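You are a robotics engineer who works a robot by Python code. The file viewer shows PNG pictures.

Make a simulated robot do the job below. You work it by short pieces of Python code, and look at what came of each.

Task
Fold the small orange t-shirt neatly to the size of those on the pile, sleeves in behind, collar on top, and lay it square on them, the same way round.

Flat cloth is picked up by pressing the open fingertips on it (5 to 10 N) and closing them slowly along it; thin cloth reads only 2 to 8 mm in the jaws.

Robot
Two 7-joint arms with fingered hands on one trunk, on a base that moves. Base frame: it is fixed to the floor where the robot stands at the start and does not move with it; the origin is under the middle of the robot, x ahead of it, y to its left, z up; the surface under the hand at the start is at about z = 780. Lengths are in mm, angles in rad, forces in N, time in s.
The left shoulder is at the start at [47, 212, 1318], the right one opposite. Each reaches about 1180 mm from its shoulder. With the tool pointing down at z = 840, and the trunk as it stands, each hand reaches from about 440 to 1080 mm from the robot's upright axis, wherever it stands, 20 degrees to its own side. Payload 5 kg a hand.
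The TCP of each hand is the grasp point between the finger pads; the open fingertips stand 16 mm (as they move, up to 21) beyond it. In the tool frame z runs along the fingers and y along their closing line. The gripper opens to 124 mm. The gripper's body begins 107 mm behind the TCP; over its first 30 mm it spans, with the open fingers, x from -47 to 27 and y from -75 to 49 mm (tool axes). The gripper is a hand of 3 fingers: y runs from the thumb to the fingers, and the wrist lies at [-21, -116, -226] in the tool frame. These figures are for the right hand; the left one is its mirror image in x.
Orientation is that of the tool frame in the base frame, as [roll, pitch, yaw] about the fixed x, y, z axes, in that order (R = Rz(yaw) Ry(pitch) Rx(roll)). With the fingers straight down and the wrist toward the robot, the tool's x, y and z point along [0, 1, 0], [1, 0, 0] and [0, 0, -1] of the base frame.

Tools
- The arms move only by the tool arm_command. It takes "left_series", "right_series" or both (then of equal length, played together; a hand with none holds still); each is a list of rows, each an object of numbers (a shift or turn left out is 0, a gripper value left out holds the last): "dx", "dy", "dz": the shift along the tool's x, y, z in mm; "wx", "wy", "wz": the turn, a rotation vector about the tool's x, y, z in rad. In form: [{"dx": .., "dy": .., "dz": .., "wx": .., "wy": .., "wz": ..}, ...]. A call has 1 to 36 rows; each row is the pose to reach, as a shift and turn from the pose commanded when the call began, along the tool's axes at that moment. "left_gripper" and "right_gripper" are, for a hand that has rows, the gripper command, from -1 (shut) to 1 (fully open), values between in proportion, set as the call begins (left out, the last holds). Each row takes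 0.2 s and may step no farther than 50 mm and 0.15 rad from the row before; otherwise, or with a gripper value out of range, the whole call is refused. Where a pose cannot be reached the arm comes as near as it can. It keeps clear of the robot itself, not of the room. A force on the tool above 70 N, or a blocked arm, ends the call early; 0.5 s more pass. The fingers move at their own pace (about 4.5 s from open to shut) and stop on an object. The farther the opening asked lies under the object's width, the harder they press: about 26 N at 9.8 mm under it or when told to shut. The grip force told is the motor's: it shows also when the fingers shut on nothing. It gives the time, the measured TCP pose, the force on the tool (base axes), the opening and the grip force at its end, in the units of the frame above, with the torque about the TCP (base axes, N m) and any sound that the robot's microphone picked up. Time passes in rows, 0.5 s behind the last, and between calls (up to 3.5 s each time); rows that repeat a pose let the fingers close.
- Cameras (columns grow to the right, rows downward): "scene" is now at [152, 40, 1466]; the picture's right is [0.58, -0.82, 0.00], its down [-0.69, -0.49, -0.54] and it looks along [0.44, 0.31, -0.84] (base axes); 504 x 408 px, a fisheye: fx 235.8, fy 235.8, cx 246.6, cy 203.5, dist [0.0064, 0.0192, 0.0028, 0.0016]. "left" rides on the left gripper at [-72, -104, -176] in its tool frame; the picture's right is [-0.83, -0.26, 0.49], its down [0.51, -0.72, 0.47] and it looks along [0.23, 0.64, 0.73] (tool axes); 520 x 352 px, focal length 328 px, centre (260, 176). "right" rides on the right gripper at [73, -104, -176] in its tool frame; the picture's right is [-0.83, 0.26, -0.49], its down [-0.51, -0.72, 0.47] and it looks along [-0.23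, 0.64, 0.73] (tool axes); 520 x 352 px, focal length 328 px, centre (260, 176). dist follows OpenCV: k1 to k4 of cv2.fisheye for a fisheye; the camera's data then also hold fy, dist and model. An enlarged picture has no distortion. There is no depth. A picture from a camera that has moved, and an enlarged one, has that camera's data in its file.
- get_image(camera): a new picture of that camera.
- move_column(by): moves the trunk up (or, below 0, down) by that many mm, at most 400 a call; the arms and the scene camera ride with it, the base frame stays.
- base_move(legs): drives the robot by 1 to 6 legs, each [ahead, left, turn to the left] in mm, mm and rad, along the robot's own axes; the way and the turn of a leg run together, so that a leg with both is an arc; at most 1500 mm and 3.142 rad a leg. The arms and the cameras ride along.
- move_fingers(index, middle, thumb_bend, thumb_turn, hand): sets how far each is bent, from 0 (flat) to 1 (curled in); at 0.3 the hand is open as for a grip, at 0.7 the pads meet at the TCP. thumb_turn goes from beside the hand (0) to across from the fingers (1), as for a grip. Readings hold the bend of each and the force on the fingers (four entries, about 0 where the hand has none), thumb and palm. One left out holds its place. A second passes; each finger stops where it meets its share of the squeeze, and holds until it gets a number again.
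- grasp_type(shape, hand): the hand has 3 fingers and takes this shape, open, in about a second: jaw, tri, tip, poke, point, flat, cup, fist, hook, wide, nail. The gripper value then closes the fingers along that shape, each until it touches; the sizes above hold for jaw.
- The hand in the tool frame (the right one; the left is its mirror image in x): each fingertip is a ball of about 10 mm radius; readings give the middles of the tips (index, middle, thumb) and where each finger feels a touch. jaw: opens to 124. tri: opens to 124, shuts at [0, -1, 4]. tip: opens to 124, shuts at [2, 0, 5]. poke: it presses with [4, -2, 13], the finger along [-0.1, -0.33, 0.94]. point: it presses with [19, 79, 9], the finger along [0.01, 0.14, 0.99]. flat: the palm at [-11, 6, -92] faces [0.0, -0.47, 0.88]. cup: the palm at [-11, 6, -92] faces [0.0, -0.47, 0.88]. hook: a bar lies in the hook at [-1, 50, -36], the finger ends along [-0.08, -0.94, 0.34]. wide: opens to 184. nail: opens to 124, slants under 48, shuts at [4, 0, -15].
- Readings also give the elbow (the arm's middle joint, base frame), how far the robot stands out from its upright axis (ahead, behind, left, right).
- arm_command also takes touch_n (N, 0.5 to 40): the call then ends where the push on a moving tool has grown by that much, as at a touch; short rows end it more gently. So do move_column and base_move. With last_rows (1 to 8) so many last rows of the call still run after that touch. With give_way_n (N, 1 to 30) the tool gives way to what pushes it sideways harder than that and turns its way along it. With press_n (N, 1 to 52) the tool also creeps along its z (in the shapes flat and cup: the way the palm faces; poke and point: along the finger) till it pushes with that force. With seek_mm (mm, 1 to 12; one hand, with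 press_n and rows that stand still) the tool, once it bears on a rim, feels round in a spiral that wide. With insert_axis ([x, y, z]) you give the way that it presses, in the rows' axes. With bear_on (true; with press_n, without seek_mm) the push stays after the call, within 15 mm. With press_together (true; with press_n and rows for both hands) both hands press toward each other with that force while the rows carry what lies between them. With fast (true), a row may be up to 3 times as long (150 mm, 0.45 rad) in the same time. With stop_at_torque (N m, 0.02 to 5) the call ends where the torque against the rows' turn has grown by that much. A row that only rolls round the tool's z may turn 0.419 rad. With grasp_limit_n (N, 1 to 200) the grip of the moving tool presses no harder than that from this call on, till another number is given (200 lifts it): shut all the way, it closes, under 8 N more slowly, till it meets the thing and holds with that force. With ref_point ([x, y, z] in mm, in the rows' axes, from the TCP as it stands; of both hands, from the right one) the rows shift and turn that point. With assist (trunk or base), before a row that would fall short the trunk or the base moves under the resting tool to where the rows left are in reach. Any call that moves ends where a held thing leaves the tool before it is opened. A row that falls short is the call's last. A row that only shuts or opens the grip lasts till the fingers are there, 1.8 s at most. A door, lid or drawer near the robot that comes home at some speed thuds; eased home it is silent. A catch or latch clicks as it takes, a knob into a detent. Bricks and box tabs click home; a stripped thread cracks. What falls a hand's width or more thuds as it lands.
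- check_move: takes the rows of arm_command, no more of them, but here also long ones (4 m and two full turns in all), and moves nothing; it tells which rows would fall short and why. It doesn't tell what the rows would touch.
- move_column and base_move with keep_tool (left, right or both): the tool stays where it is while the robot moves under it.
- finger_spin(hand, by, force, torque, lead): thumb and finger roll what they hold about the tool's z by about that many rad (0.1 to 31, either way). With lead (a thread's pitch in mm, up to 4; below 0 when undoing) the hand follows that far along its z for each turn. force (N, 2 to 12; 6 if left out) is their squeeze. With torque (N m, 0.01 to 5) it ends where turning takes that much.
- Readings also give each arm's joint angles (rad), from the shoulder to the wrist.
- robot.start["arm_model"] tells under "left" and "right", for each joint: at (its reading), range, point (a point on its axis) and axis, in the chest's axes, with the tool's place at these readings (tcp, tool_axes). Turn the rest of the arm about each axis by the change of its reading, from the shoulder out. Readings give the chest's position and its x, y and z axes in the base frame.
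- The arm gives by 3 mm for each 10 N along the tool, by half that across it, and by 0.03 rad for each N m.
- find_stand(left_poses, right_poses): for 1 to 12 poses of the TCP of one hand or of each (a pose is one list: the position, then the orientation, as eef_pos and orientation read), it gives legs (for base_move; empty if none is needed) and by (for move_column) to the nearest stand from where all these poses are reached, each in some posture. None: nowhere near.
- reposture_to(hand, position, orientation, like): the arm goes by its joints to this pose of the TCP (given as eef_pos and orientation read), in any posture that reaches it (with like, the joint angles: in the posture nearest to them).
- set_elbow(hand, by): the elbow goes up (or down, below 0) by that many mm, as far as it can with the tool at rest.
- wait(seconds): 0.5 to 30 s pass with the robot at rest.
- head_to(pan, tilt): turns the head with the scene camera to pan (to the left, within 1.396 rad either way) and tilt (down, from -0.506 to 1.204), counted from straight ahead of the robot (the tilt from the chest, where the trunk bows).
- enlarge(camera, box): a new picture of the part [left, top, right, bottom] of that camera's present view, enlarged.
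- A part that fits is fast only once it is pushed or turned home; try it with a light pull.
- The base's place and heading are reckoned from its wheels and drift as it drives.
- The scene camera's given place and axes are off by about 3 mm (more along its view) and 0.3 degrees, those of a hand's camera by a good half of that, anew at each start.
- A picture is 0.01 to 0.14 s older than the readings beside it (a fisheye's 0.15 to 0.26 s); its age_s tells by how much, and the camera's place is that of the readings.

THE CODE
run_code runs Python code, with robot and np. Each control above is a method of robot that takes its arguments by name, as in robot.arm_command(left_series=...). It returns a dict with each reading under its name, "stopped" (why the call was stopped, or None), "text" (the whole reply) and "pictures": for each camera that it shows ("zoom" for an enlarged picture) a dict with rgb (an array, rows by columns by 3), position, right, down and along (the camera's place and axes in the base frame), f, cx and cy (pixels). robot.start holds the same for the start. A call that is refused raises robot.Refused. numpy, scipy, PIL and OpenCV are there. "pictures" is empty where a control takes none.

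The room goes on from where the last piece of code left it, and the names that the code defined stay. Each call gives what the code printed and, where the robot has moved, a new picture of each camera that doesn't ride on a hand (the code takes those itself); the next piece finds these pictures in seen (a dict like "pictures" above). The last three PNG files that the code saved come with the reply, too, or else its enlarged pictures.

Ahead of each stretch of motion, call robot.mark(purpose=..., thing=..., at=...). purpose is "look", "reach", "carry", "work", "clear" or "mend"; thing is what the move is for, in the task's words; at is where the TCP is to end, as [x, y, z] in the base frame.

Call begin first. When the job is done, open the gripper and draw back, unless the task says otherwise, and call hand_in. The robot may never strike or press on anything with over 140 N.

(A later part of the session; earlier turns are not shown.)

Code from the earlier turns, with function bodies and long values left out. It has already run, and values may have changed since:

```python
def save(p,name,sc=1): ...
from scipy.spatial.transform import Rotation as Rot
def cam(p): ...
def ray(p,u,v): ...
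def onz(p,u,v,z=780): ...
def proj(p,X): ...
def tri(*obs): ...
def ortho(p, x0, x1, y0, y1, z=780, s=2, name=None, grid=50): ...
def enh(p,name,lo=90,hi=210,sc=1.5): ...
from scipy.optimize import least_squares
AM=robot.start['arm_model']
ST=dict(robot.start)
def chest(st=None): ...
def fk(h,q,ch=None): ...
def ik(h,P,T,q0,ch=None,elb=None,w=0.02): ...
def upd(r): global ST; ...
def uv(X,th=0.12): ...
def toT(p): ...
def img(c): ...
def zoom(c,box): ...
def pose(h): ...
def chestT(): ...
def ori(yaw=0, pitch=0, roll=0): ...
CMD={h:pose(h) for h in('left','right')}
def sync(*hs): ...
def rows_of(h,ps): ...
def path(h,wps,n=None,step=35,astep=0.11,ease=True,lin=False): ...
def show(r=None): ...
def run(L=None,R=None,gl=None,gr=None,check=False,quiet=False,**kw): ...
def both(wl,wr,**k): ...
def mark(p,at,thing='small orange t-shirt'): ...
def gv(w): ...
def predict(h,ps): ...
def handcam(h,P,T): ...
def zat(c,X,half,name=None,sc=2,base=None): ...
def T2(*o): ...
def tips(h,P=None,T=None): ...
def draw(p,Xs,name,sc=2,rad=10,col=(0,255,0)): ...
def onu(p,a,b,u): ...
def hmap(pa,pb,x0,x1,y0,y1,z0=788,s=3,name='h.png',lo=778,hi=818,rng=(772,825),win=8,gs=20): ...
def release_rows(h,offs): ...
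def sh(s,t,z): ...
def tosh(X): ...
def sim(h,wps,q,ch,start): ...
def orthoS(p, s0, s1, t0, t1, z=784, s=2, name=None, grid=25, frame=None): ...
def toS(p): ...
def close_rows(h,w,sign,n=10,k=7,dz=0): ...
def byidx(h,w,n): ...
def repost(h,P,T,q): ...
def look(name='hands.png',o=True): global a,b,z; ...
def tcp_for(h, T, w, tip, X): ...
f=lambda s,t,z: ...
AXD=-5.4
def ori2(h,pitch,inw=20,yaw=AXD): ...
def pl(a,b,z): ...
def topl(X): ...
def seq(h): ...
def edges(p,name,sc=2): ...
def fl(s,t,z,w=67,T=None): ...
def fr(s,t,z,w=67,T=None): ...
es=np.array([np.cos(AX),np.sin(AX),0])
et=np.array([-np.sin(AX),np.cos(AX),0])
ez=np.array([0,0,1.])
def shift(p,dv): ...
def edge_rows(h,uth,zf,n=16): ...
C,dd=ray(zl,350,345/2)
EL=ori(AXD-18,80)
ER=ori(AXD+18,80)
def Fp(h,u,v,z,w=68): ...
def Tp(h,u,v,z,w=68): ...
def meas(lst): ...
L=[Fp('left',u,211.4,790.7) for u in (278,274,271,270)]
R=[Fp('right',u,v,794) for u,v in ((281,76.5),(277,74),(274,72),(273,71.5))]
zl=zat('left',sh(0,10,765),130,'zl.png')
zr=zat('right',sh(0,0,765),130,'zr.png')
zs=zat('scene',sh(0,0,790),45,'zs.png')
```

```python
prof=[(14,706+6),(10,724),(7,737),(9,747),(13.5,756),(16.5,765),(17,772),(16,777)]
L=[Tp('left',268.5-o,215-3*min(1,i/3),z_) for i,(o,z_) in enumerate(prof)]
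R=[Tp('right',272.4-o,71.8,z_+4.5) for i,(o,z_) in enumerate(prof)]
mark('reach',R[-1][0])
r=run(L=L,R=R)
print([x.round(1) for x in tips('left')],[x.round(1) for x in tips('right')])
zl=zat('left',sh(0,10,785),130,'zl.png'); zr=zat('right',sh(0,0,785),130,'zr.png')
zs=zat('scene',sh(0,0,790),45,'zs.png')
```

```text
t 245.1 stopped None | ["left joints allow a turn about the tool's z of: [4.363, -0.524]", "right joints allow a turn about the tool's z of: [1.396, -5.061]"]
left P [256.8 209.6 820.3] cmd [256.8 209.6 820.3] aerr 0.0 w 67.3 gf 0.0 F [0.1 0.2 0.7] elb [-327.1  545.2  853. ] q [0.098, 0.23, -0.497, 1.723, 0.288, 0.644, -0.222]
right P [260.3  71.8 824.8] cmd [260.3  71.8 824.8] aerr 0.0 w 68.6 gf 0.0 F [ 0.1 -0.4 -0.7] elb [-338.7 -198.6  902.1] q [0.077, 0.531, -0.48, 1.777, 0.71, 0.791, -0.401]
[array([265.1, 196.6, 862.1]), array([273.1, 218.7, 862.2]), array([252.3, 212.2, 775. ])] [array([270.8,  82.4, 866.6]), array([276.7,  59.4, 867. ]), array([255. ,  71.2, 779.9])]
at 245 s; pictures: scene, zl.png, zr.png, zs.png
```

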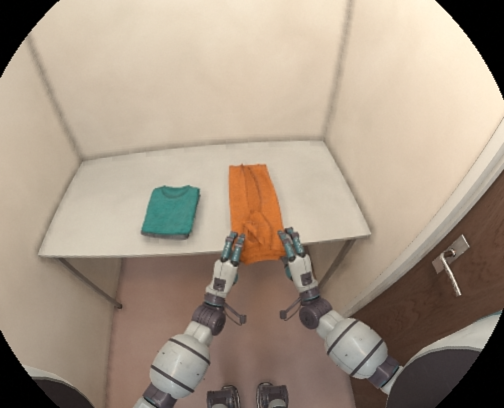

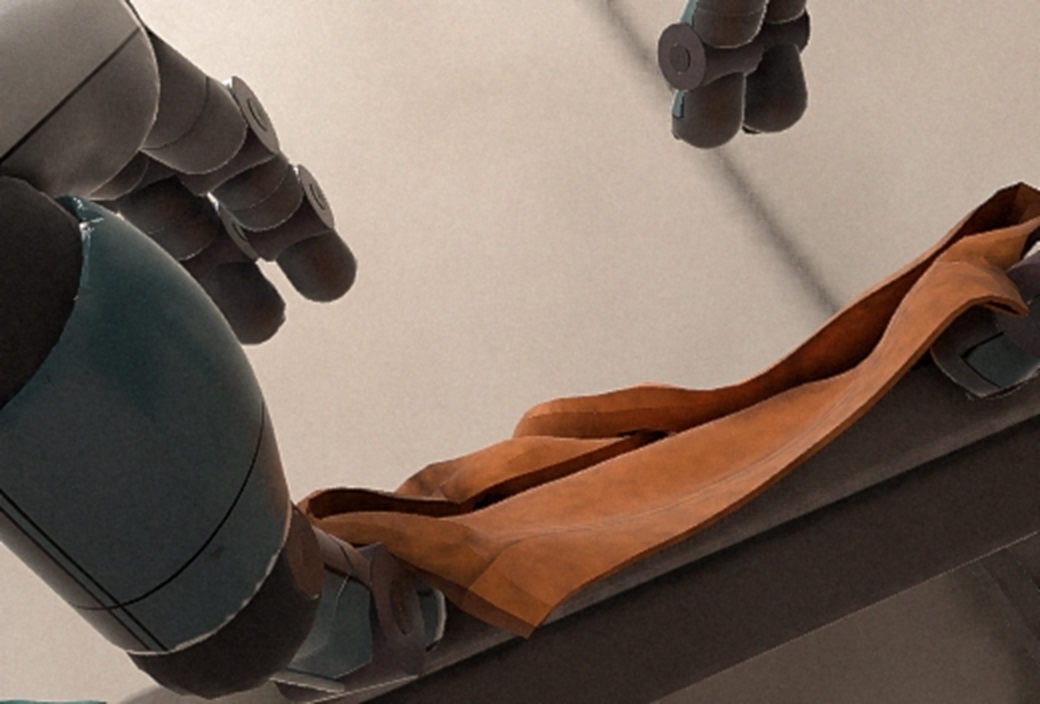

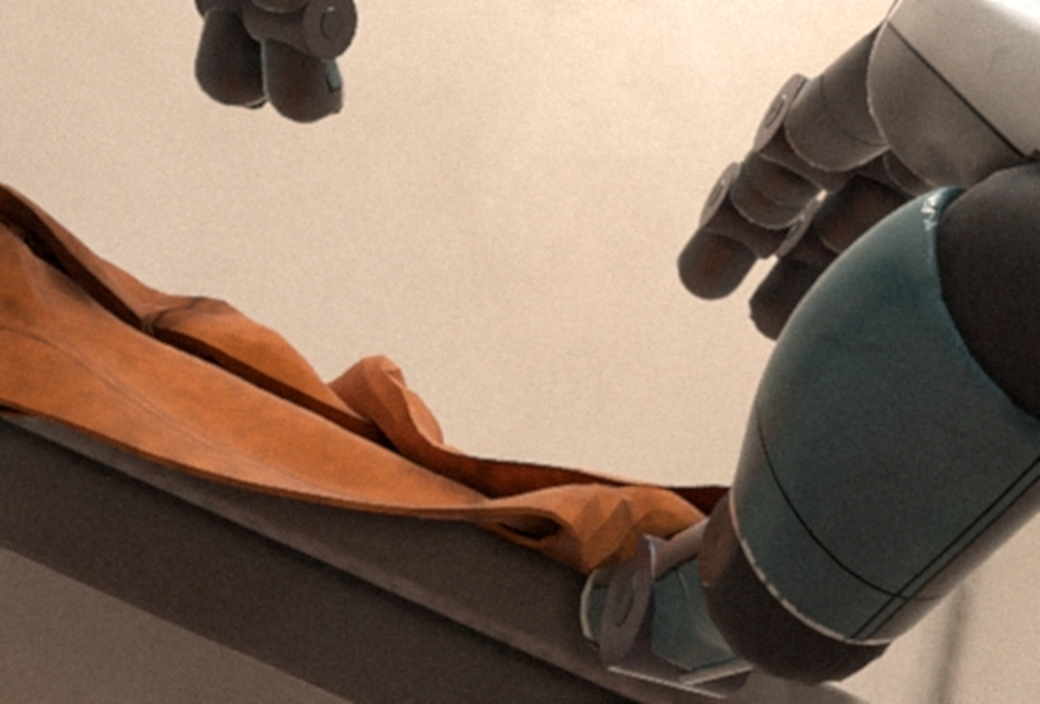

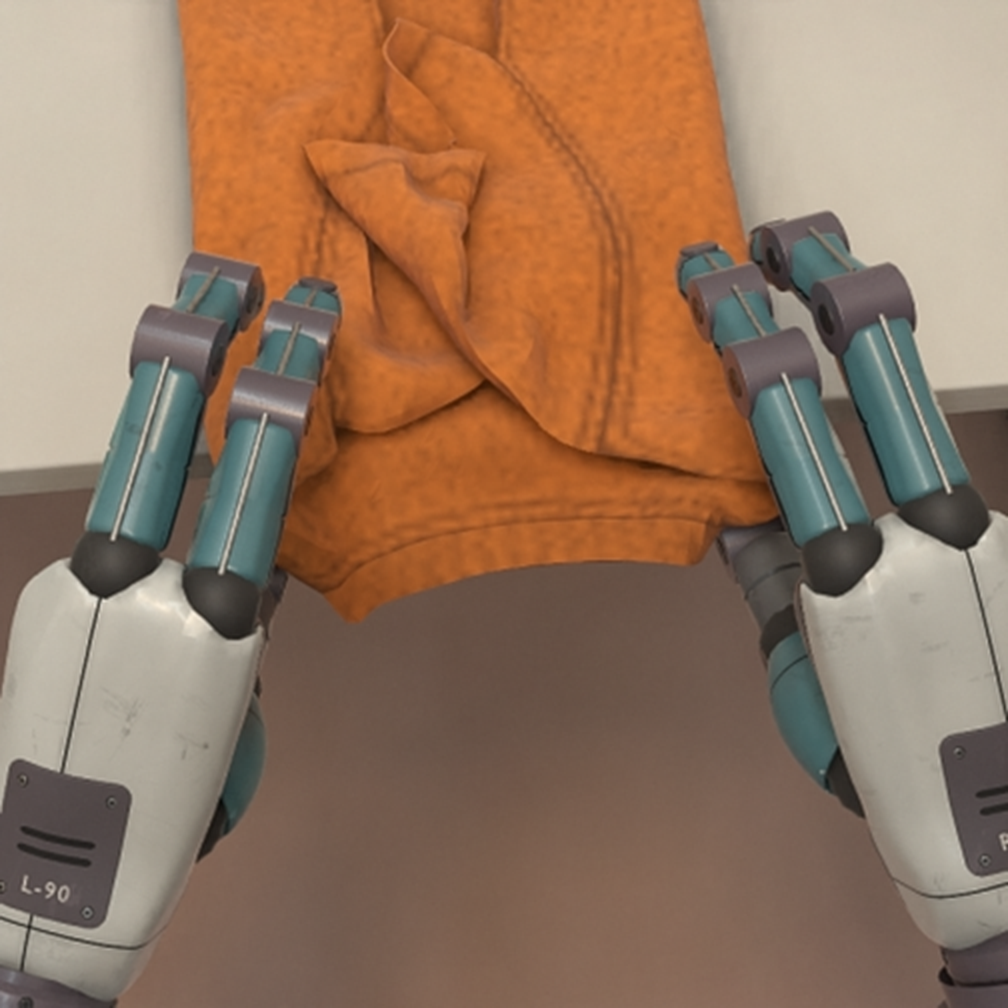

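```python
z1=zat('left',np.array([250,78,790]),50,'zl.png'); z2=zat('right',np.array([250,80,790]),50,'zr.png'); z3=zat('right',np.array([255,215,780]),55,'z3.png')
```

```text
at 245 s; pictures: zl.png, zr.png, z3.png
```

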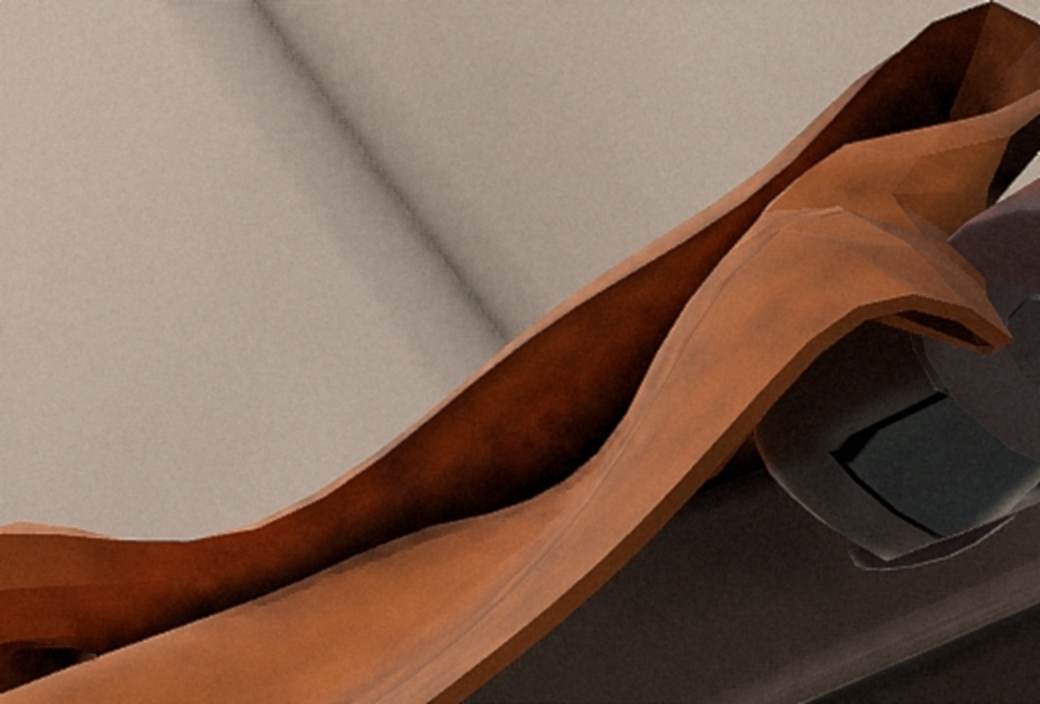

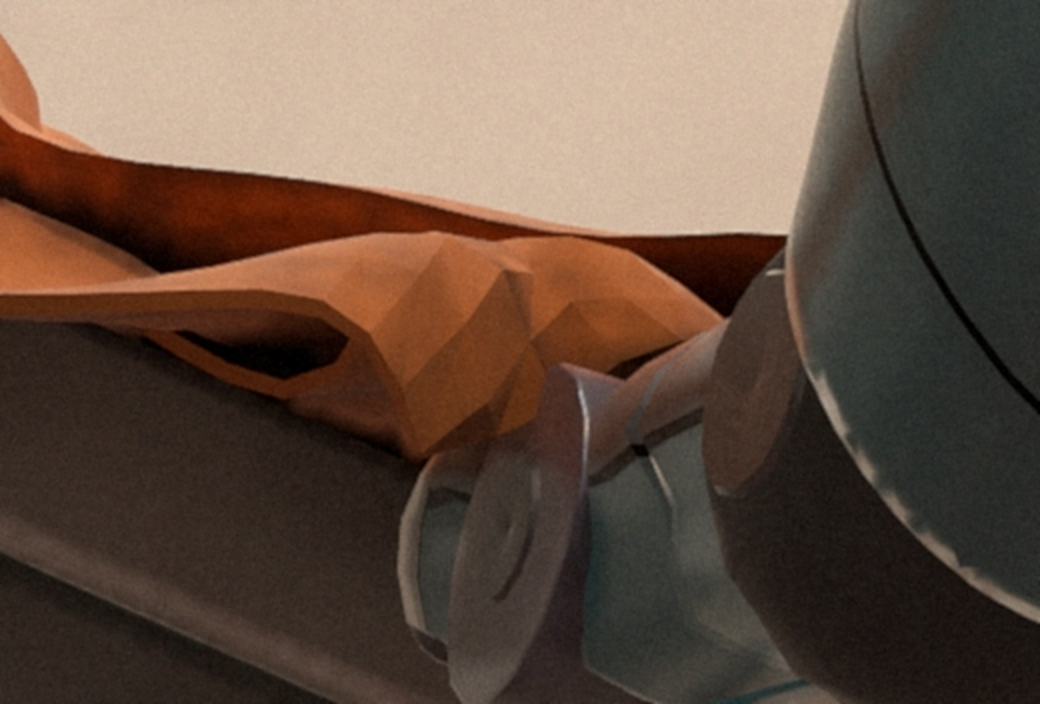

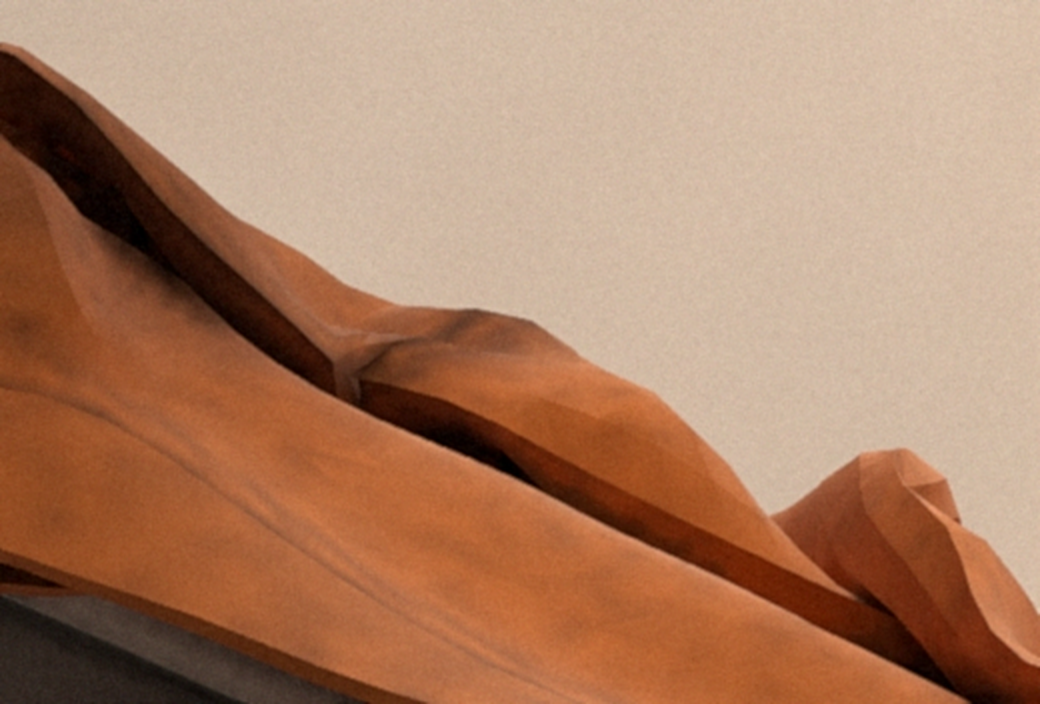

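```python
L=[Tp('left',252.5,212,778,max(0,68-5.3*i)) for i in range(1,17)]
R=[Tp('right',256.4-min(3,i),71.8,782.5,max(0,68-5.3*i)) for i in range(1,17)]
mark('work',R[-1][0])
r=run(L=L,R=R,gl=-1,gr=-1)
print([x.round(1) for x in tips('left')],[x.round(1) for x in tips('right')])
print(ST['left_finger forces'],ST['right_finger forces'])
zl=zat('left',sh(0,10,785),150,'zl.png'); zr=zat('right',sh(0,0,785),150,'zr.png')
zs=zat('scene',sh(0,0,790),45,'zs.png')
```

```text
t 248.6 stopped None | ["left joints allow a turn about the tool's z of: [4.363, -0.524]", "right joints allow a turn about the tool's z of: [1.571, -5.061]"]
left P [249.4 212.8 787.9] cmd [249.4 212.8 787.9] aerr 0.0 w 0.0 gf 25.7 F [0.9 0.4 2.6] elb [-325.1  545.1  853.2] q [0.103, 0.232, -0.51, 1.642, 0.276, 0.723, -0.204]
right P [251.3  71.7 792.7] cmd [251.3  71.3 793. ] aerr 0.006 w 0.0 gf 26.4 F [ 0.2 -0.1 -0.1] elb [-337.8 -190.6  896.9] q [0.082, 0.513, -0.506, 1.696, 0.672, 0.869, -0.372]
[array([249.8, 200.5, 791.2]), array([260. , 224.6, 793.3]), array([252. , 212.8, 774.6])] [array([257.4,  78.7, 799.6]), array([260.8,  55.9, 796. ]), array([254.5,  70.5, 782.1])]
[0.0, 0.0, 0.1, 0.0, 0.1, 0.0] [0.1, 0.1, 0.0, 0.1, 0.0, 0.0]
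at 249 s; pictures: scene, zl.png, zr.png, zs.png
```

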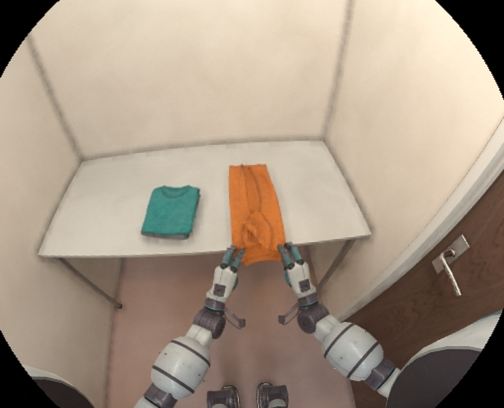

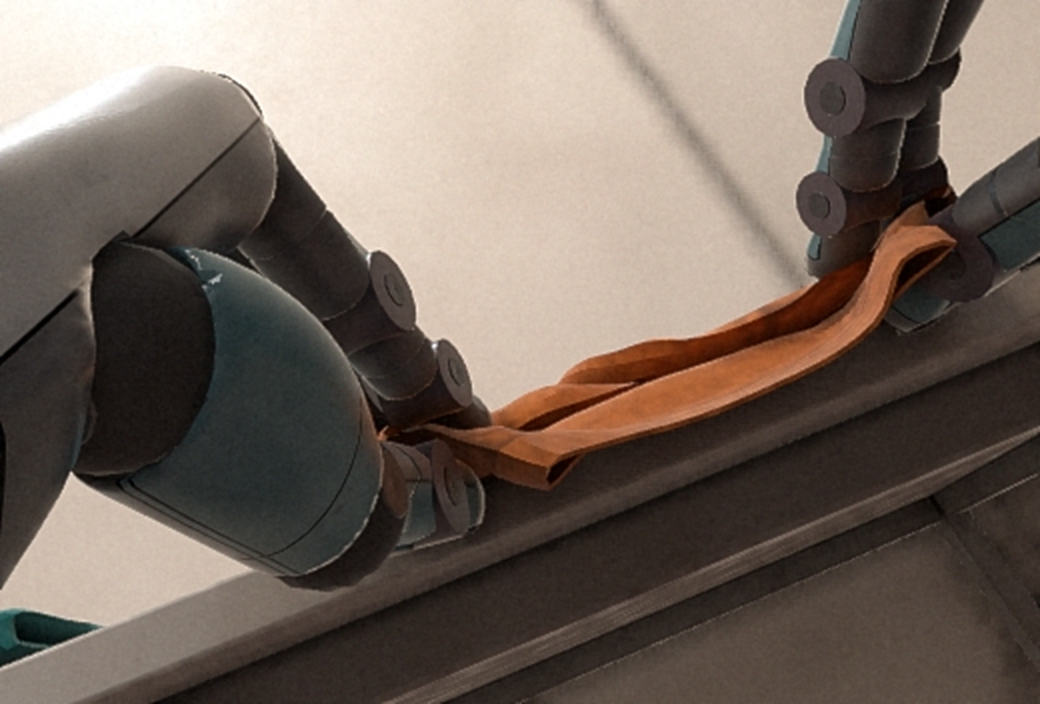

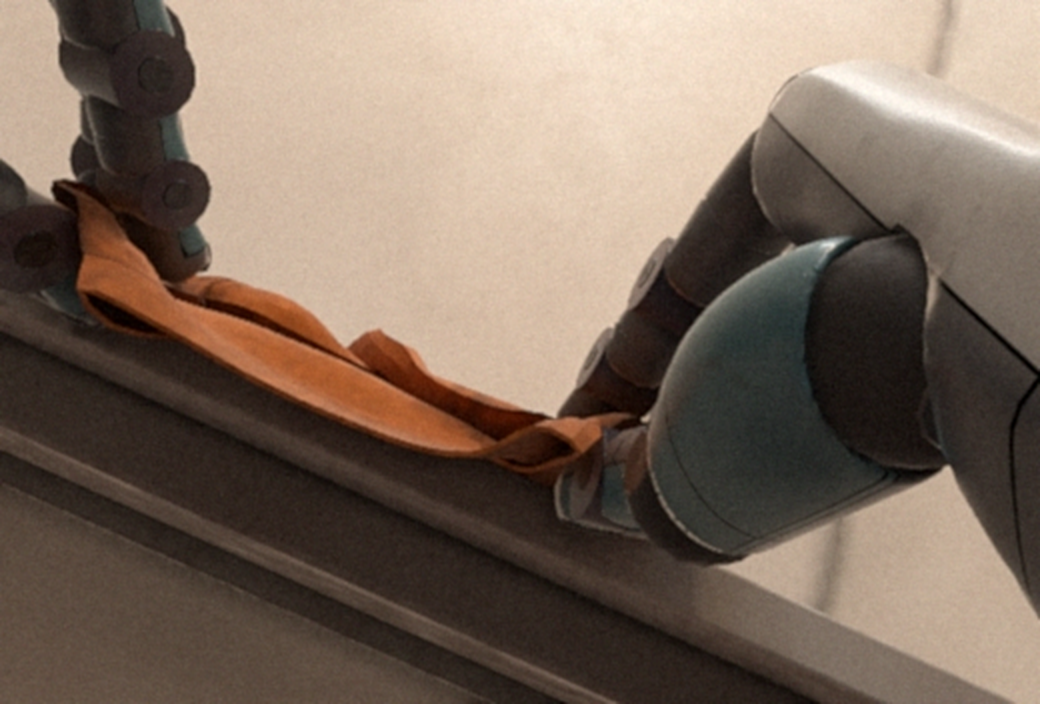

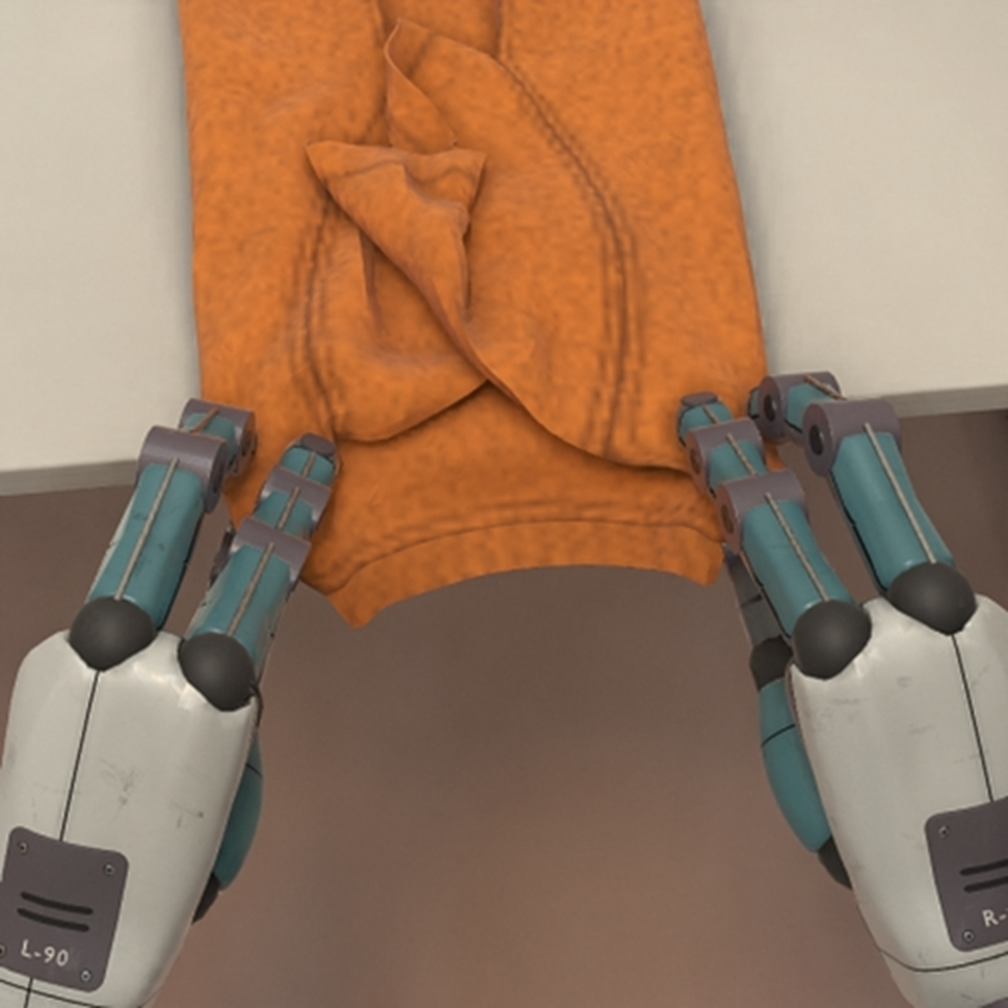

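```python
meas([('Ltip',(552,487),(83,300),(357,627)),('Rtip',(955,240),(598,435),(712,585))])
zs=zat('scene',sh(200,0,785),90)
ortho(zs,200,780,-10,290,z=785,s=2,name='o.png',grid=25)
zs2=zat('scene',sh(430,20,785),30)
ortho(zs2,620,760,0,250,z=784,s=4,name='o2.png',grid=10)
print(pose('left')[0]+7*es+9*et,pose('right')[0]+4*es-et)
```

```text
Ltip [223.6 195.5 758.8] off 52.7 [4.  2.1 2.7]
Rtip [216.8  82.1 776.7] off 59.5 [1.7 1.9 1. ]
[257.2 221.1 787.9] [255.2  70.3 792.7]
at 249 s; pictures: o.png, o2.png
```

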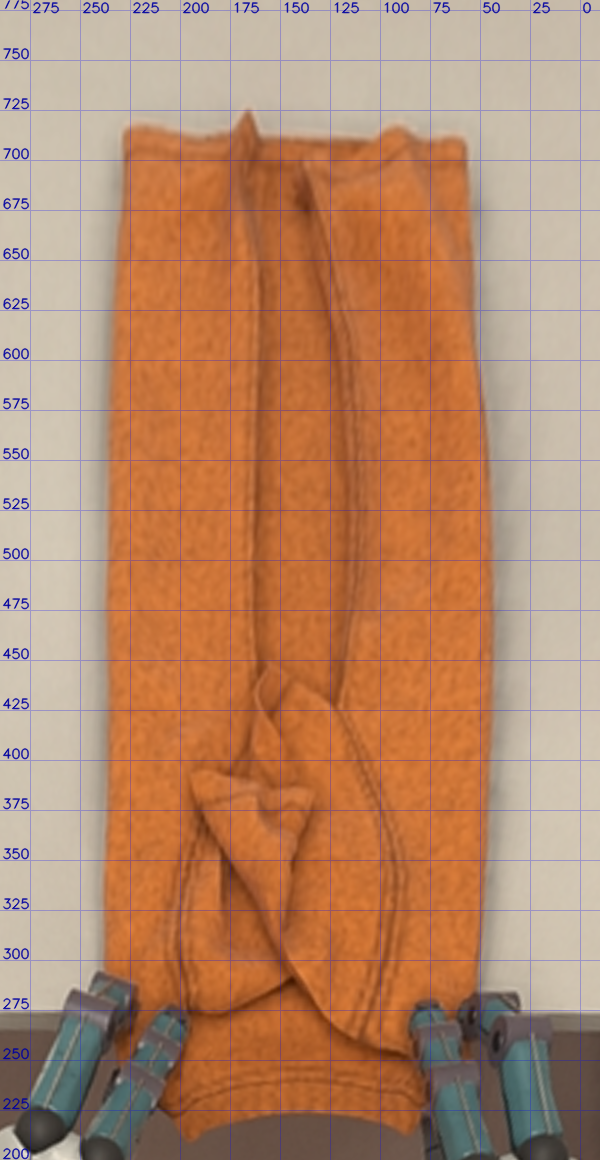

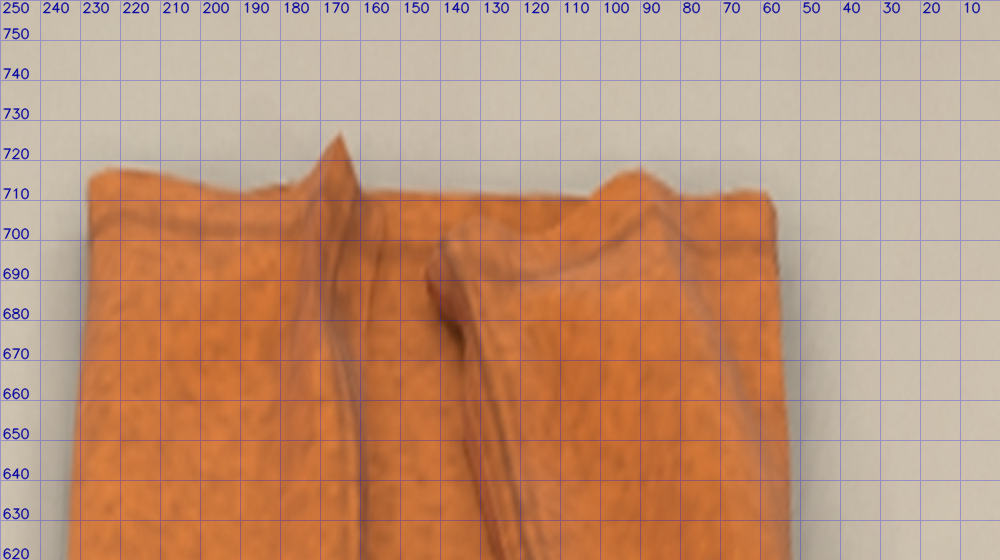

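```python
OFF={'left':np.array([7.8,8.3,1.0]),'right':np.array([3.9,-1.4,-4.5])}
HW=75.3
def G(h,c,ang,pitch,inw=18,hw=None):
    # c: true middle of the two grips; ang: strip axis (deg)
    s=1 if h=='left' else -1; a_=np.radians(ang)
    P=np.array(c,float)+s*(hw or HW)*np.array([-np.sin(a_),np.cos(a_),0])-OFF[h]
    return (P,ori2(h,pitch,inw,yaw=ang))
def GG(wps,**k): return both([G('left',*w) for w in wps],[G('right',*w) for w in wps],**k)
w1=[((258,146,818),-0.8,76),((282,152,865),-1.2,66),((318,162,935),-2,56)]
d=GG(w1,step=20,astep=0.07); print(len(d['L']))
predict('right',d['R'])
mark('carry',G('right',(495,221,1305),-5.5,48)[0])
r=run(**d)
look(o=False)
zs=zat('scene',np.array([420,160,850]),90,'zs.png')
```

```text
10
right 0 [251.6  71.5 804.1] [0.07, 0.54, -0.5, 1.74, 0.7, 0.82, -0.35] 0.0 elb [-340.  -202.3  903.7]
right 4 [274.6  77.6 865.8] [0.01, 0.49, -0.32, 1.99, 0.91, 0.38, -0.47] 0.0 elb [-364.6 -187.1  901.1]
right 8 [305.7  86.4 928. ] [0.03, 0.1, -0.02, 2.16, 0.83, -0.24, -0.54] 0.0 elb [-368.1  -16.7  852. ]
right 9 [311.5  88.1 939.5] [0.05, 0.03, 0.02, 2.19, 0.77, -0.34, -0.51] 0.0 elb [-357.2   13.3  847.7]
t 252.2 stopped None | ["left joints allow a turn about the tool's z of: [2.269, -0.698]", "right joints allow a turn about the tool's z of: [0.0, -2.269]"]
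left P [313.7 229.8 932.7] cmd [313.7 229.8 932.7] aerr 0.0 w 0.0 gf 25.9 F [ 0.3 -0.1  0.1] elb [-236.7  627.1  872. ] q [0.29, 0.421, -0.621, 2.136, 2.211, 0.524, -1.796]
right P [311.1  88.7 938.3] cmd [311.1  88.7 938.3] aerr 0.0 w 0.0 gf 26.0 F [ 0.3  0.1 -0.4] elb [-357.7   32.2  847.9] q [0.049, -0.01, 0.042, 2.182, 0.867, -0.37, -0.632]
at 253 s; pictures: scene, hands.png, zs.png
```

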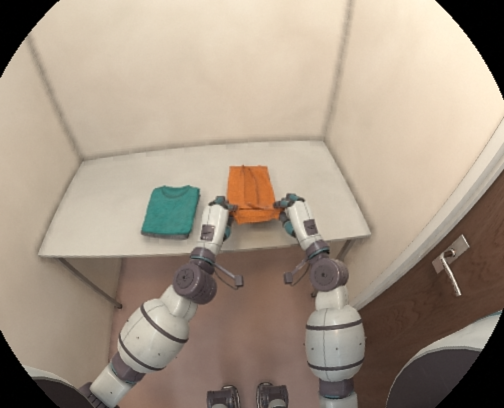

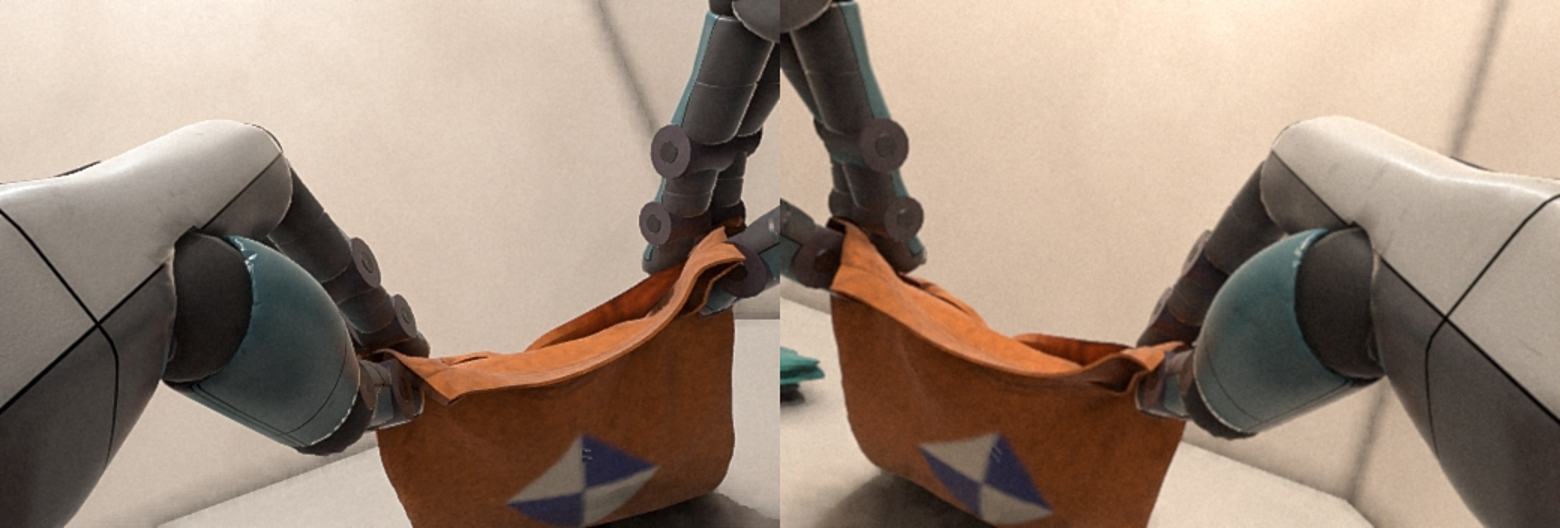

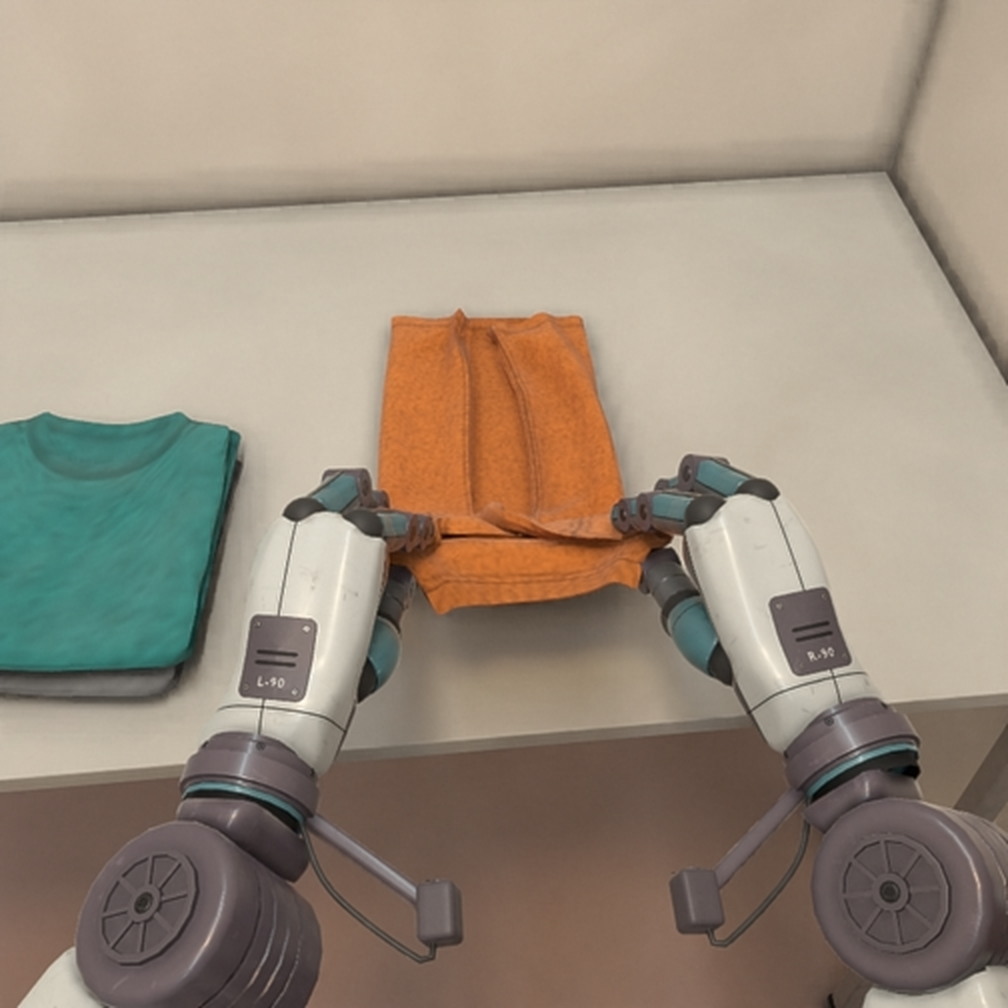

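```python
BS=np.array([70,230,0.])   # planned base shift
def future(inw=18):
    A=[((400,190,1110),-4,50,inw),((495,221,1310),-5.5,48,inw)]
    B=[(pl(232,-2,1270),-5.5,48,inw),(pl(100,-2,1160),-5.5,40,inw),(pl(-25,-2,1045),-5.5,30,inw),(pl(40,-2,1020),-5.5,18,inw),(pl(120,-2,945),-5.5,0,inw),(pl(200,-2,860),-5.5,-20,inw)]
    return A+[(np.array(w[0])-BS,)+w[1:] for w in B]
for inw in (18,30):
    F=future(inw)
    for h in('left','right'):
        sim(h,[G(h,*w) for w in F],np.array(ST[h+'_joint angles']),chestT(),CMD[h])
    run(L=[G('left',*w) for w in F],R=[G('right',*w) for w in F],check=True)
```

```text
left [ 397.  257. 1109.] [0.97, 0.75, -0.92, 2.25, 2.86, 0.94, -1.79] 0.0 0.0 elb [  -7.  750. 1032.] wr [ 171.  363. 1154.]
left [ 494.  288. 1309.] [2.72, 0.62, -2.57, 2.07, 2.86, 0.81, -0.43] 8.6 0.09 elb [  50.  709. 1588.] wr [ 281.  421. 1343.]
left [ 494.  287. 1269.] [2.66, 0.61, -2.57, 2.08, 2.86, 0.87, -0.45] 6.1 0.06 elb [  68.  703. 1571.] wr [ 277.  414. 1309.]
left [ 363.  300. 1159.] [2.52, 0.76, -2.57, 2.37, 2.86, 1.07, -0.62] 7.5 0.06 elb [  66.  759. 1504.] wr [ 151.  425. 1226.]
left [ 238.  312. 1044.] [2.29, 0.82, -2.57, 2.51, 2.86, 1.18, -0.73] 19.2 0.03 elb [  82.  780. 1420.] wr [  62.  428. 1152.]
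left [ 303.  306. 1019.] [2.29, 0.82, -2.57, 2.35, 2.86, 0.92, -0.62] 18.3 0.16 elb [  82.  781. 1420.] wr [ 128.  445. 1134.]
left [383. 298. 944.] [2.24, 0.66, -2.57, 1.94, 2.86, 0.36, -0.32] 22.8 0.26 elb [ 132.  722. 1418.] wr [ 284.  458. 1095.]
left [462. 290. 859.] [2.06, 0.48, -2.34, 1.5, 1.7, -0.5, 1.04] 0.0 0.0 elb [ 188.  638. 1361.] wr [ 433.  384. 1094.]
right [ 391.  116. 1114.] [0.47, -0.34, 0.13, 2.31, 0.31, -0.99, -0.35] 0.0 0.0 elb [-158.  181.  874.] wr [ 151.   43. 1159.]
right [ 484.  147. 1314.] [1.0, -0.4, 0.11, 2.13, -0.01, -1.3, -0.17] 0.0 0.0 elb [ 45. 205. 992.] wr [ 244.   80. 1368.]
right [ 484.  147. 1274.] [0.91, -0.4, 0.11, 2.14, 0.02, -1.23, -0.19] 0.0 0.0 elb [ 17. 204. 968.] wr [ 244.   80. 1328.]
right [ 352.  160. 1164.] [0.56, -0.4, -0.02, 2.42, -0.02, -1.32, -0.14] 0.0 0.0 elb [-119.  212.  898.] wr [ 122.   92. 1249.]
right [ 228.  172. 1050.] [2.16, 0.68, -2.37, 2.51, -0.05, -1.47, 2.39] 34.0 0.01 elb [ 117. -260. 1393.] wr [  46.  108. 1157.]
right [ 293.  166. 1024.] [2.34, 0.67, -2.45, 2.41, 0.19, -1.15, 2.44] 0.0 0.0 elb [ 100. -258. 1457.] wr [ 110.   93. 1186.]
right [372. 158. 950.] [2.32, 0.57, -2.5, 2.06, 0.54, -0.68, 2.31] 0.0 0.0 elb [ 127. -219. 1462.] wr [ 248.   79. 1157.]
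right [452. 150. 864.] [2.15, 0.44, -2.48, 1.57, 1.61, -0.42, 1.37] 0.0 0.0 elb [ 173. -163. 1401.] wr [ 406.   64. 1099.]
left hand would fall short: row 2, 3, 4, 5, 6, 7, 8 (row 2: joint 5 at its end (1 is at the shoulder); short by 169.0 mm and 0.017 rad; another posture of the arm reaches the last pose; with assist the robot looks for a place from which the rows are in reach)
right hand would fall short: row 5 (row 5: joint 4 at its end (1 is at the shoulder); short by 92.0 mm and 0.087 rad; another posture of the arm reaches the last pose; with assist the robot looks for a place from which the rows are in reach)
left fingertips at the last pose, as now bent (base frame): [[429.0, 331.0, 855.0], [425.0, 355.0, 849.0], [412.0, 341.0, 860.0]]
right fingertips at the last pose, as now bent (base frame): [[437.0, 209.0, 859.0], [432.0, 186.0, 854.0], [420.0, 201.0, 863.0]]
left [ 397.  257. 1109.] [0.98, 0.84, -0.94, 2.21, 2.86, 0.68, -1.58] 0.0 0.0 elb [ -21.  784. 1060.] wr [ 191.  403. 1139.]
left [ 494.  288. 1309.] [2.54, 0.81, -2.31, 2.04, 2.86, 0.63, -0.54] 0.0 0.0 elb [  50.  773. 1507.] wr [ 293.  439. 1346.]
left [ 494.  287. 1269.] [2.46, 0.81, -2.31, 2.04, 2.79, 0.67, -0.53] 0.0 0.0 elb [  63.  774. 1483.] wr [ 293.  439. 1306.]
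left [ 363.  300. 1159.] [2.42, 0.92, -2.43, 2.33, 2.78, 0.84, -0.6] 0.0 0.0 elb [  38.  812. 1447.] wr [ 169.  451. 1226.]
left [ 238.  312. 1044.] [2.26, 0.98, -2.55, 2.51, 2.69, 0.98, -0.64] 0.0 0.0 elb [  33.  831. 1389.] wr [  59.  461. 1146.]
left [ 303.  306. 1019.] [2.34, 0.85, -2.57, 2.32, 2.86, 0.74, -0.49] 3.7 0.03 elb [  68.  792. 1429.] wr [ 148.  458. 1148.]
left [383. 298. 944.] [2.25, 0.67, -2.57, 1.95, 2.86, 0.31, -0.2] 9.3 0.1 elb [ 128.  726. 1423.] wr [ 286.  462. 1104.]
left [462. 290. 859.] [1.98, 0.58, -2.25, 1.5, 1.84, -0.41, 0.93] 0.0 0.0 elb [ 171.  680. 1326.] wr [ 429.  425. 1072.]
right [ 391.  116. 1114.] [0.48, -0.17, 0.15, 2.26, 0.59, -0.97, -0.23] 0.0 0.0 elb [-154.  101.  855.] wr [ 166.    0. 1144.]
right [ 484.  147. 1314.] [0.98, -0.24, 0.11, 2.11, 0.28, -1.28, -0.01] 0.0 0.0 elb [ 54. 129. 969.] wr [ 258.   37. 1352.]
right [ 484.  147. 1274.] [0.91, -0.23, 0.11, 2.11, 0.3, -1.22, -0.04] 0.0 0.0 elb [ 26. 129. 945.] wr [ 257.   37. 1312.]
right [ 352.  160. 1164.] [0.57, -0.28, 0.06, 2.4, 0.28, -1.31, -0.02] 0.0 0.0 elb [-113.  156.  879.] wr [ 133.   49. 1231.]
right [ 228.  172. 1050.] [0.2, -0.4, 0.07, 2.51, 0.34, -1.28, -0.17] 22.5 0.03 elb [-276.  212.  875.] wr [  45.   56. 1138.]
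right [ 293.  166. 1024.] [0.41, -0.39, 0.11, 2.4, 0.2, -1.51, -0.03] 0.0 0.0 elb [-187.  206.  878.] wr [ 114.   51. 1164.]
right [372. 158. 950.] [0.61, -0.35, 0.2, 2.06, 0.13, -1.65, 0.07] 0.0 0.0 elb [-98. 182. 893.] wr [ 244.   38. 1134.]
right [452. 150. 864.] [0.83, -0.27, 0.28, 1.59, 0.08, -1.71, 0.17] 0.0 0.0 elb [ -6. 143. 927.] wr [ 394.   24. 1078.]
left hand would fall short: row 6, 7, 8 (row 6: joint 3, 5 at its end (1 is at the shoulder); short by 11.0 mm and 0.052 rad; another posture of the arm reaches the last pose; with assist the robot looks for a place from which the rows are in reach)
right hand would fall short: row 5 (row 5: joint 4 at its end (1 is at the shoulder); short by 71.0 mm and 0.087 rad; another posture of the arm reaches the last pose; with assist the robot looks for a place from which the rows are in reach)
left fingertips at the last pose, as now bent (base frame): [[430.0, 331.0, 858.0], [424.0, 353.0, 847.0], [412.0, 340.0, 860.0]]
right fingertips at the last pose, as now bent (base frame): [[438.0, 210.0, 860.0], [431.0, 188.0, 851.0], [420.0, 202.0, 863.0]]
at 253 s; pictures: scene
```

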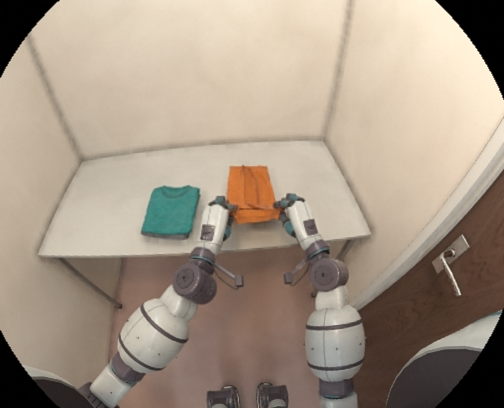

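```python
q0=np.array(ST['left_joint angles']); ch=chestT()
P,T,pts=fk('left',q0,ch); print(P,pts.round())
def axes(h,q,ch):
    m=AM[h]; R=np.eye(3); out=[]
    for i in range(7):
        a=np.array(m['axis'][i]); a=a/np.linalg.norm(a); out.append(ch[1]@R@a)
        R=R@Rot.from_rotvec(a*(q[i]-m['at'][i])).as_matrix()
    return np.array(out)
A=axes('left',q0,ch); np.set_printoptions(precision=2); print(A, 'q7 axis in tool',T.T@A[6])
def ikfix(h,P,T,q0,ch,fix):
    m=AM[h]; lo,hi=np.array(m['range']).T; lo=lo-np.array([0,0,0,0,4,0,4]); hi=hi+np.array([0,0,0,0,4,0,4])
    def f(q):
        p,t,pts=fk(h,q,ch)
        return np.concatenate([(p-P)/10,Rot.from_matrix(t@T.T).as_rotvec()*30,(q-q0)*0.002,[(q[k]-v)*20 for k,v in fix.items()]])
    s=least_squares(f,np.clip(q0,lo+1e-3,hi-1e-3),bounds=(lo,hi)); p,t,pts=fk(h,s.x,ch)
    return s.x,np.linalg.norm(p-P),pts
for q2 in (0.1,0.2,0.3,0.42,0.6):
  for pit,inw in ((56,18),(56,35),(66,18),(66,35),(76,18),(76,35)):
    Pt,Tt=G('left',(318,162,935),-2,pit,inw)
    q,e,pts=ikfix('left',Pt,Tt,q0,ch,{1:q2}); print(q2,pit,inw,q.round(2),round(e,1),'xy',np.round([q[5]*np.cos(q[4]),q[5]*np.sin(q[4])],2),pts[3].round())
np.set_printoptions(precision=1)
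```

```text
[313.9 229.8 933.3] [[-253.  367. 1317.]
 [-251.  451. 1317.]
 [-255.  510. 1187.]
 [-237.  627.  871.]
 [-125.  533.  875.]
 [  80.  328.  953.]
 [ 133.  313.  957.]]
[[-0.02 -1.    0.  ]
 [ 1.   -0.02 -0.04]
 [ 0.03 -0.41  0.91]
 [-0.61 -0.73 -0.31]
 [-0.68  0.68 -0.26]
 [ 0.04  0.39  0.92]
 [-0.96  0.28 -0.07]] q7 axis in tool [-0.  -0.6 -0.8]
0.1 56 18 [ 0.12  0.1  -0.35  2.14  2.79  0.28 -2.61] 0.0 xy [-0.26  0.1 ] [-319.  488.  844.]
0.1 56 35 [ 0.13  0.1  -0.21  2.07  4.24  0.29 -3.8 ] 0.0 xy [-0.13 -0.26] [-309.  492.  843.]
0.1 66 18 [ 0.1   0.1  -0.34  2.06  1.46  0.08 -1.34] 0.0 xy [0.01 0.08] [-328.  488.  845.]
0.1 66 35 [ 0.13  0.1  -0.21  2.    1.96 -0.28 -1.59] 0.0 xy [ 0.11 -0.26] [-312.  492.  843.]
0.1 76 18 [ 0.1   0.1  -0.34  1.96  0.24  0.28 -0.16] 0.0 xy [0.27 0.07] [-325.  488.  845.]
0.1 76 35 [ 0.14  0.1  -0.21  1.91  2.47 -0.43 -2.17] 0.0 xy [ 0.34 -0.27] [-306.  492.  843.]
0.2 56 18 [ 0.16  0.2  -0.42  2.14  2.51  0.33 -2.27] 0.0 xy [-0.27  0.19] [-299.  532.  847.]
0.2 56 35 [ 0.16  0.2  -0.28  2.07  4.07  0.2  -3.56] 0.0 xy [-0.12 -0.16] [-296.  537.  848.]
0.2 66 18 [ 0.14  0.2  -0.42  2.06  1.57  0.2  -1.38] 0.0 xy [0.  0.2] [-308.  533.  848.]
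0.2 66 35 [ 0.15  0.2  -0.29  2.    2.26 -0.18 -1.83] 0.0 xy [ 0.12 -0.14] [-299.  537.  848.]
0.2 76 18 [ 0.14  0.2  -0.43  1.96  0.65  0.33 -0.52] 0.0 xy [0.26 0.2 ] [-305.  532.  848.]
0.2 76 35 [ 0.17  0.2  -0.3   1.91 -0.37  0.38  0.72] 0.0 xy [ 0.35 -0.14] [-292.  536.  847.]
0.3 56 18 [ 0.21  0.3  -0.5   2.14  2.34  0.41 -2.02] 0.0 xy [-0.28  0.3 ] [-274.  576.  855.]
0.3 56 35 [ 0.19  0.3  -0.36  2.07  3.58  0.13 -3.01] 0.0 xy [-0.11 -0.05] [-278.  581.  856.]
0.3 66 18 [ 0.19  0.3  -0.51  2.06  1.62  0.32 -1.37] 0.0 xy [-0.02  0.32] [-283.  576.  855.]
0.3 66 35 [ 0.19  0.3  -0.37  2.    2.96 -0.12 -2.48] 0.0 xy [ 0.12 -0.02] [-281.  580.  856.]
0.3 76 18 [ 0.2   0.3  -0.52  1.96  0.94  0.41 -0.75] 0.0 xy [0.25 0.33] [-280.  576.  855.]
0.3 76 35 [ 0.2   0.3  -0.39  1.91 -0.    0.35  0.41] 0.0 xy [ 0.35 -0.  ] [-274.  580.  856.]
0.42 56 18 [ 0.29  0.42 -0.62  2.14  2.21  0.53 -1.8 ] 0.0 xy [-0.32  0.42] [-237.  627.  871.]
0.42 56 35 [ 0.25  0.42 -0.47  2.07  2.54  0.14 -1.89] 0.0 xy [-0.11  0.08] [-251.  631.  873.]
0.42 66 18 [ 0.27  0.42 -0.64  2.06  1.67  0.47 -1.34] 0.0 xy [-0.05  0.47] [-245.  626.  871.]
0.42 66 35 [ 0.25  0.42 -0.49  2.    0.83  0.18 -0.28] 0.0 xy [0.12 0.13] [-253.  631.  873.]
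0.42 76 18 [ 0.28  0.42 -0.66  1.96  1.18  0.55 -0.91] 0.0 xy [0.21 0.51] [-241.  626.  871.]
0.42 76 35 [ 0.27  0.42 -0.52  1.91  0.45  0.39  0.02] 0.0 xy [0.35 0.17] [-245.  630.  872.]
0.6 56 18 [ 0.48  0.6  -0.87  2.14  2.13  0.75 -1.55] 0.0 xy [-0.4   0.63] [-162.  697.  915.]
0.6 56 35 [ 0.38  0.6  -0.68  2.07  2.01  0.32 -1.23] 0.0 xy [-0.14  0.29] [-197.  701.  912.]
0.6 66 18 [ 0.47  0.6  -0.91  2.06  1.76  0.74 -1.27] 0.0 xy [-0.14  0.73] [-166.  696.  914.]
0.6 66 35 [ 0.39  0.6  -0.72  2.    1.35  0.39 -0.67] 0.0 xy [0.09 0.38] [-195.  700.  911.]
0.6 76 18 [ 0.5   0.6  -0.97  1.96  1.44  0.82 -1.03] 0.0 xy [0.11 0.81] [-157.  695.  915.]
0.6 76 35 [ 0.42  0.6  -0.77  1.91  0.97  0.55 -0.39] 0.0 xy [0.31 0.45] [-183.  699.  912.]
at 253 s; pictures: none, as the robot has not moved
```

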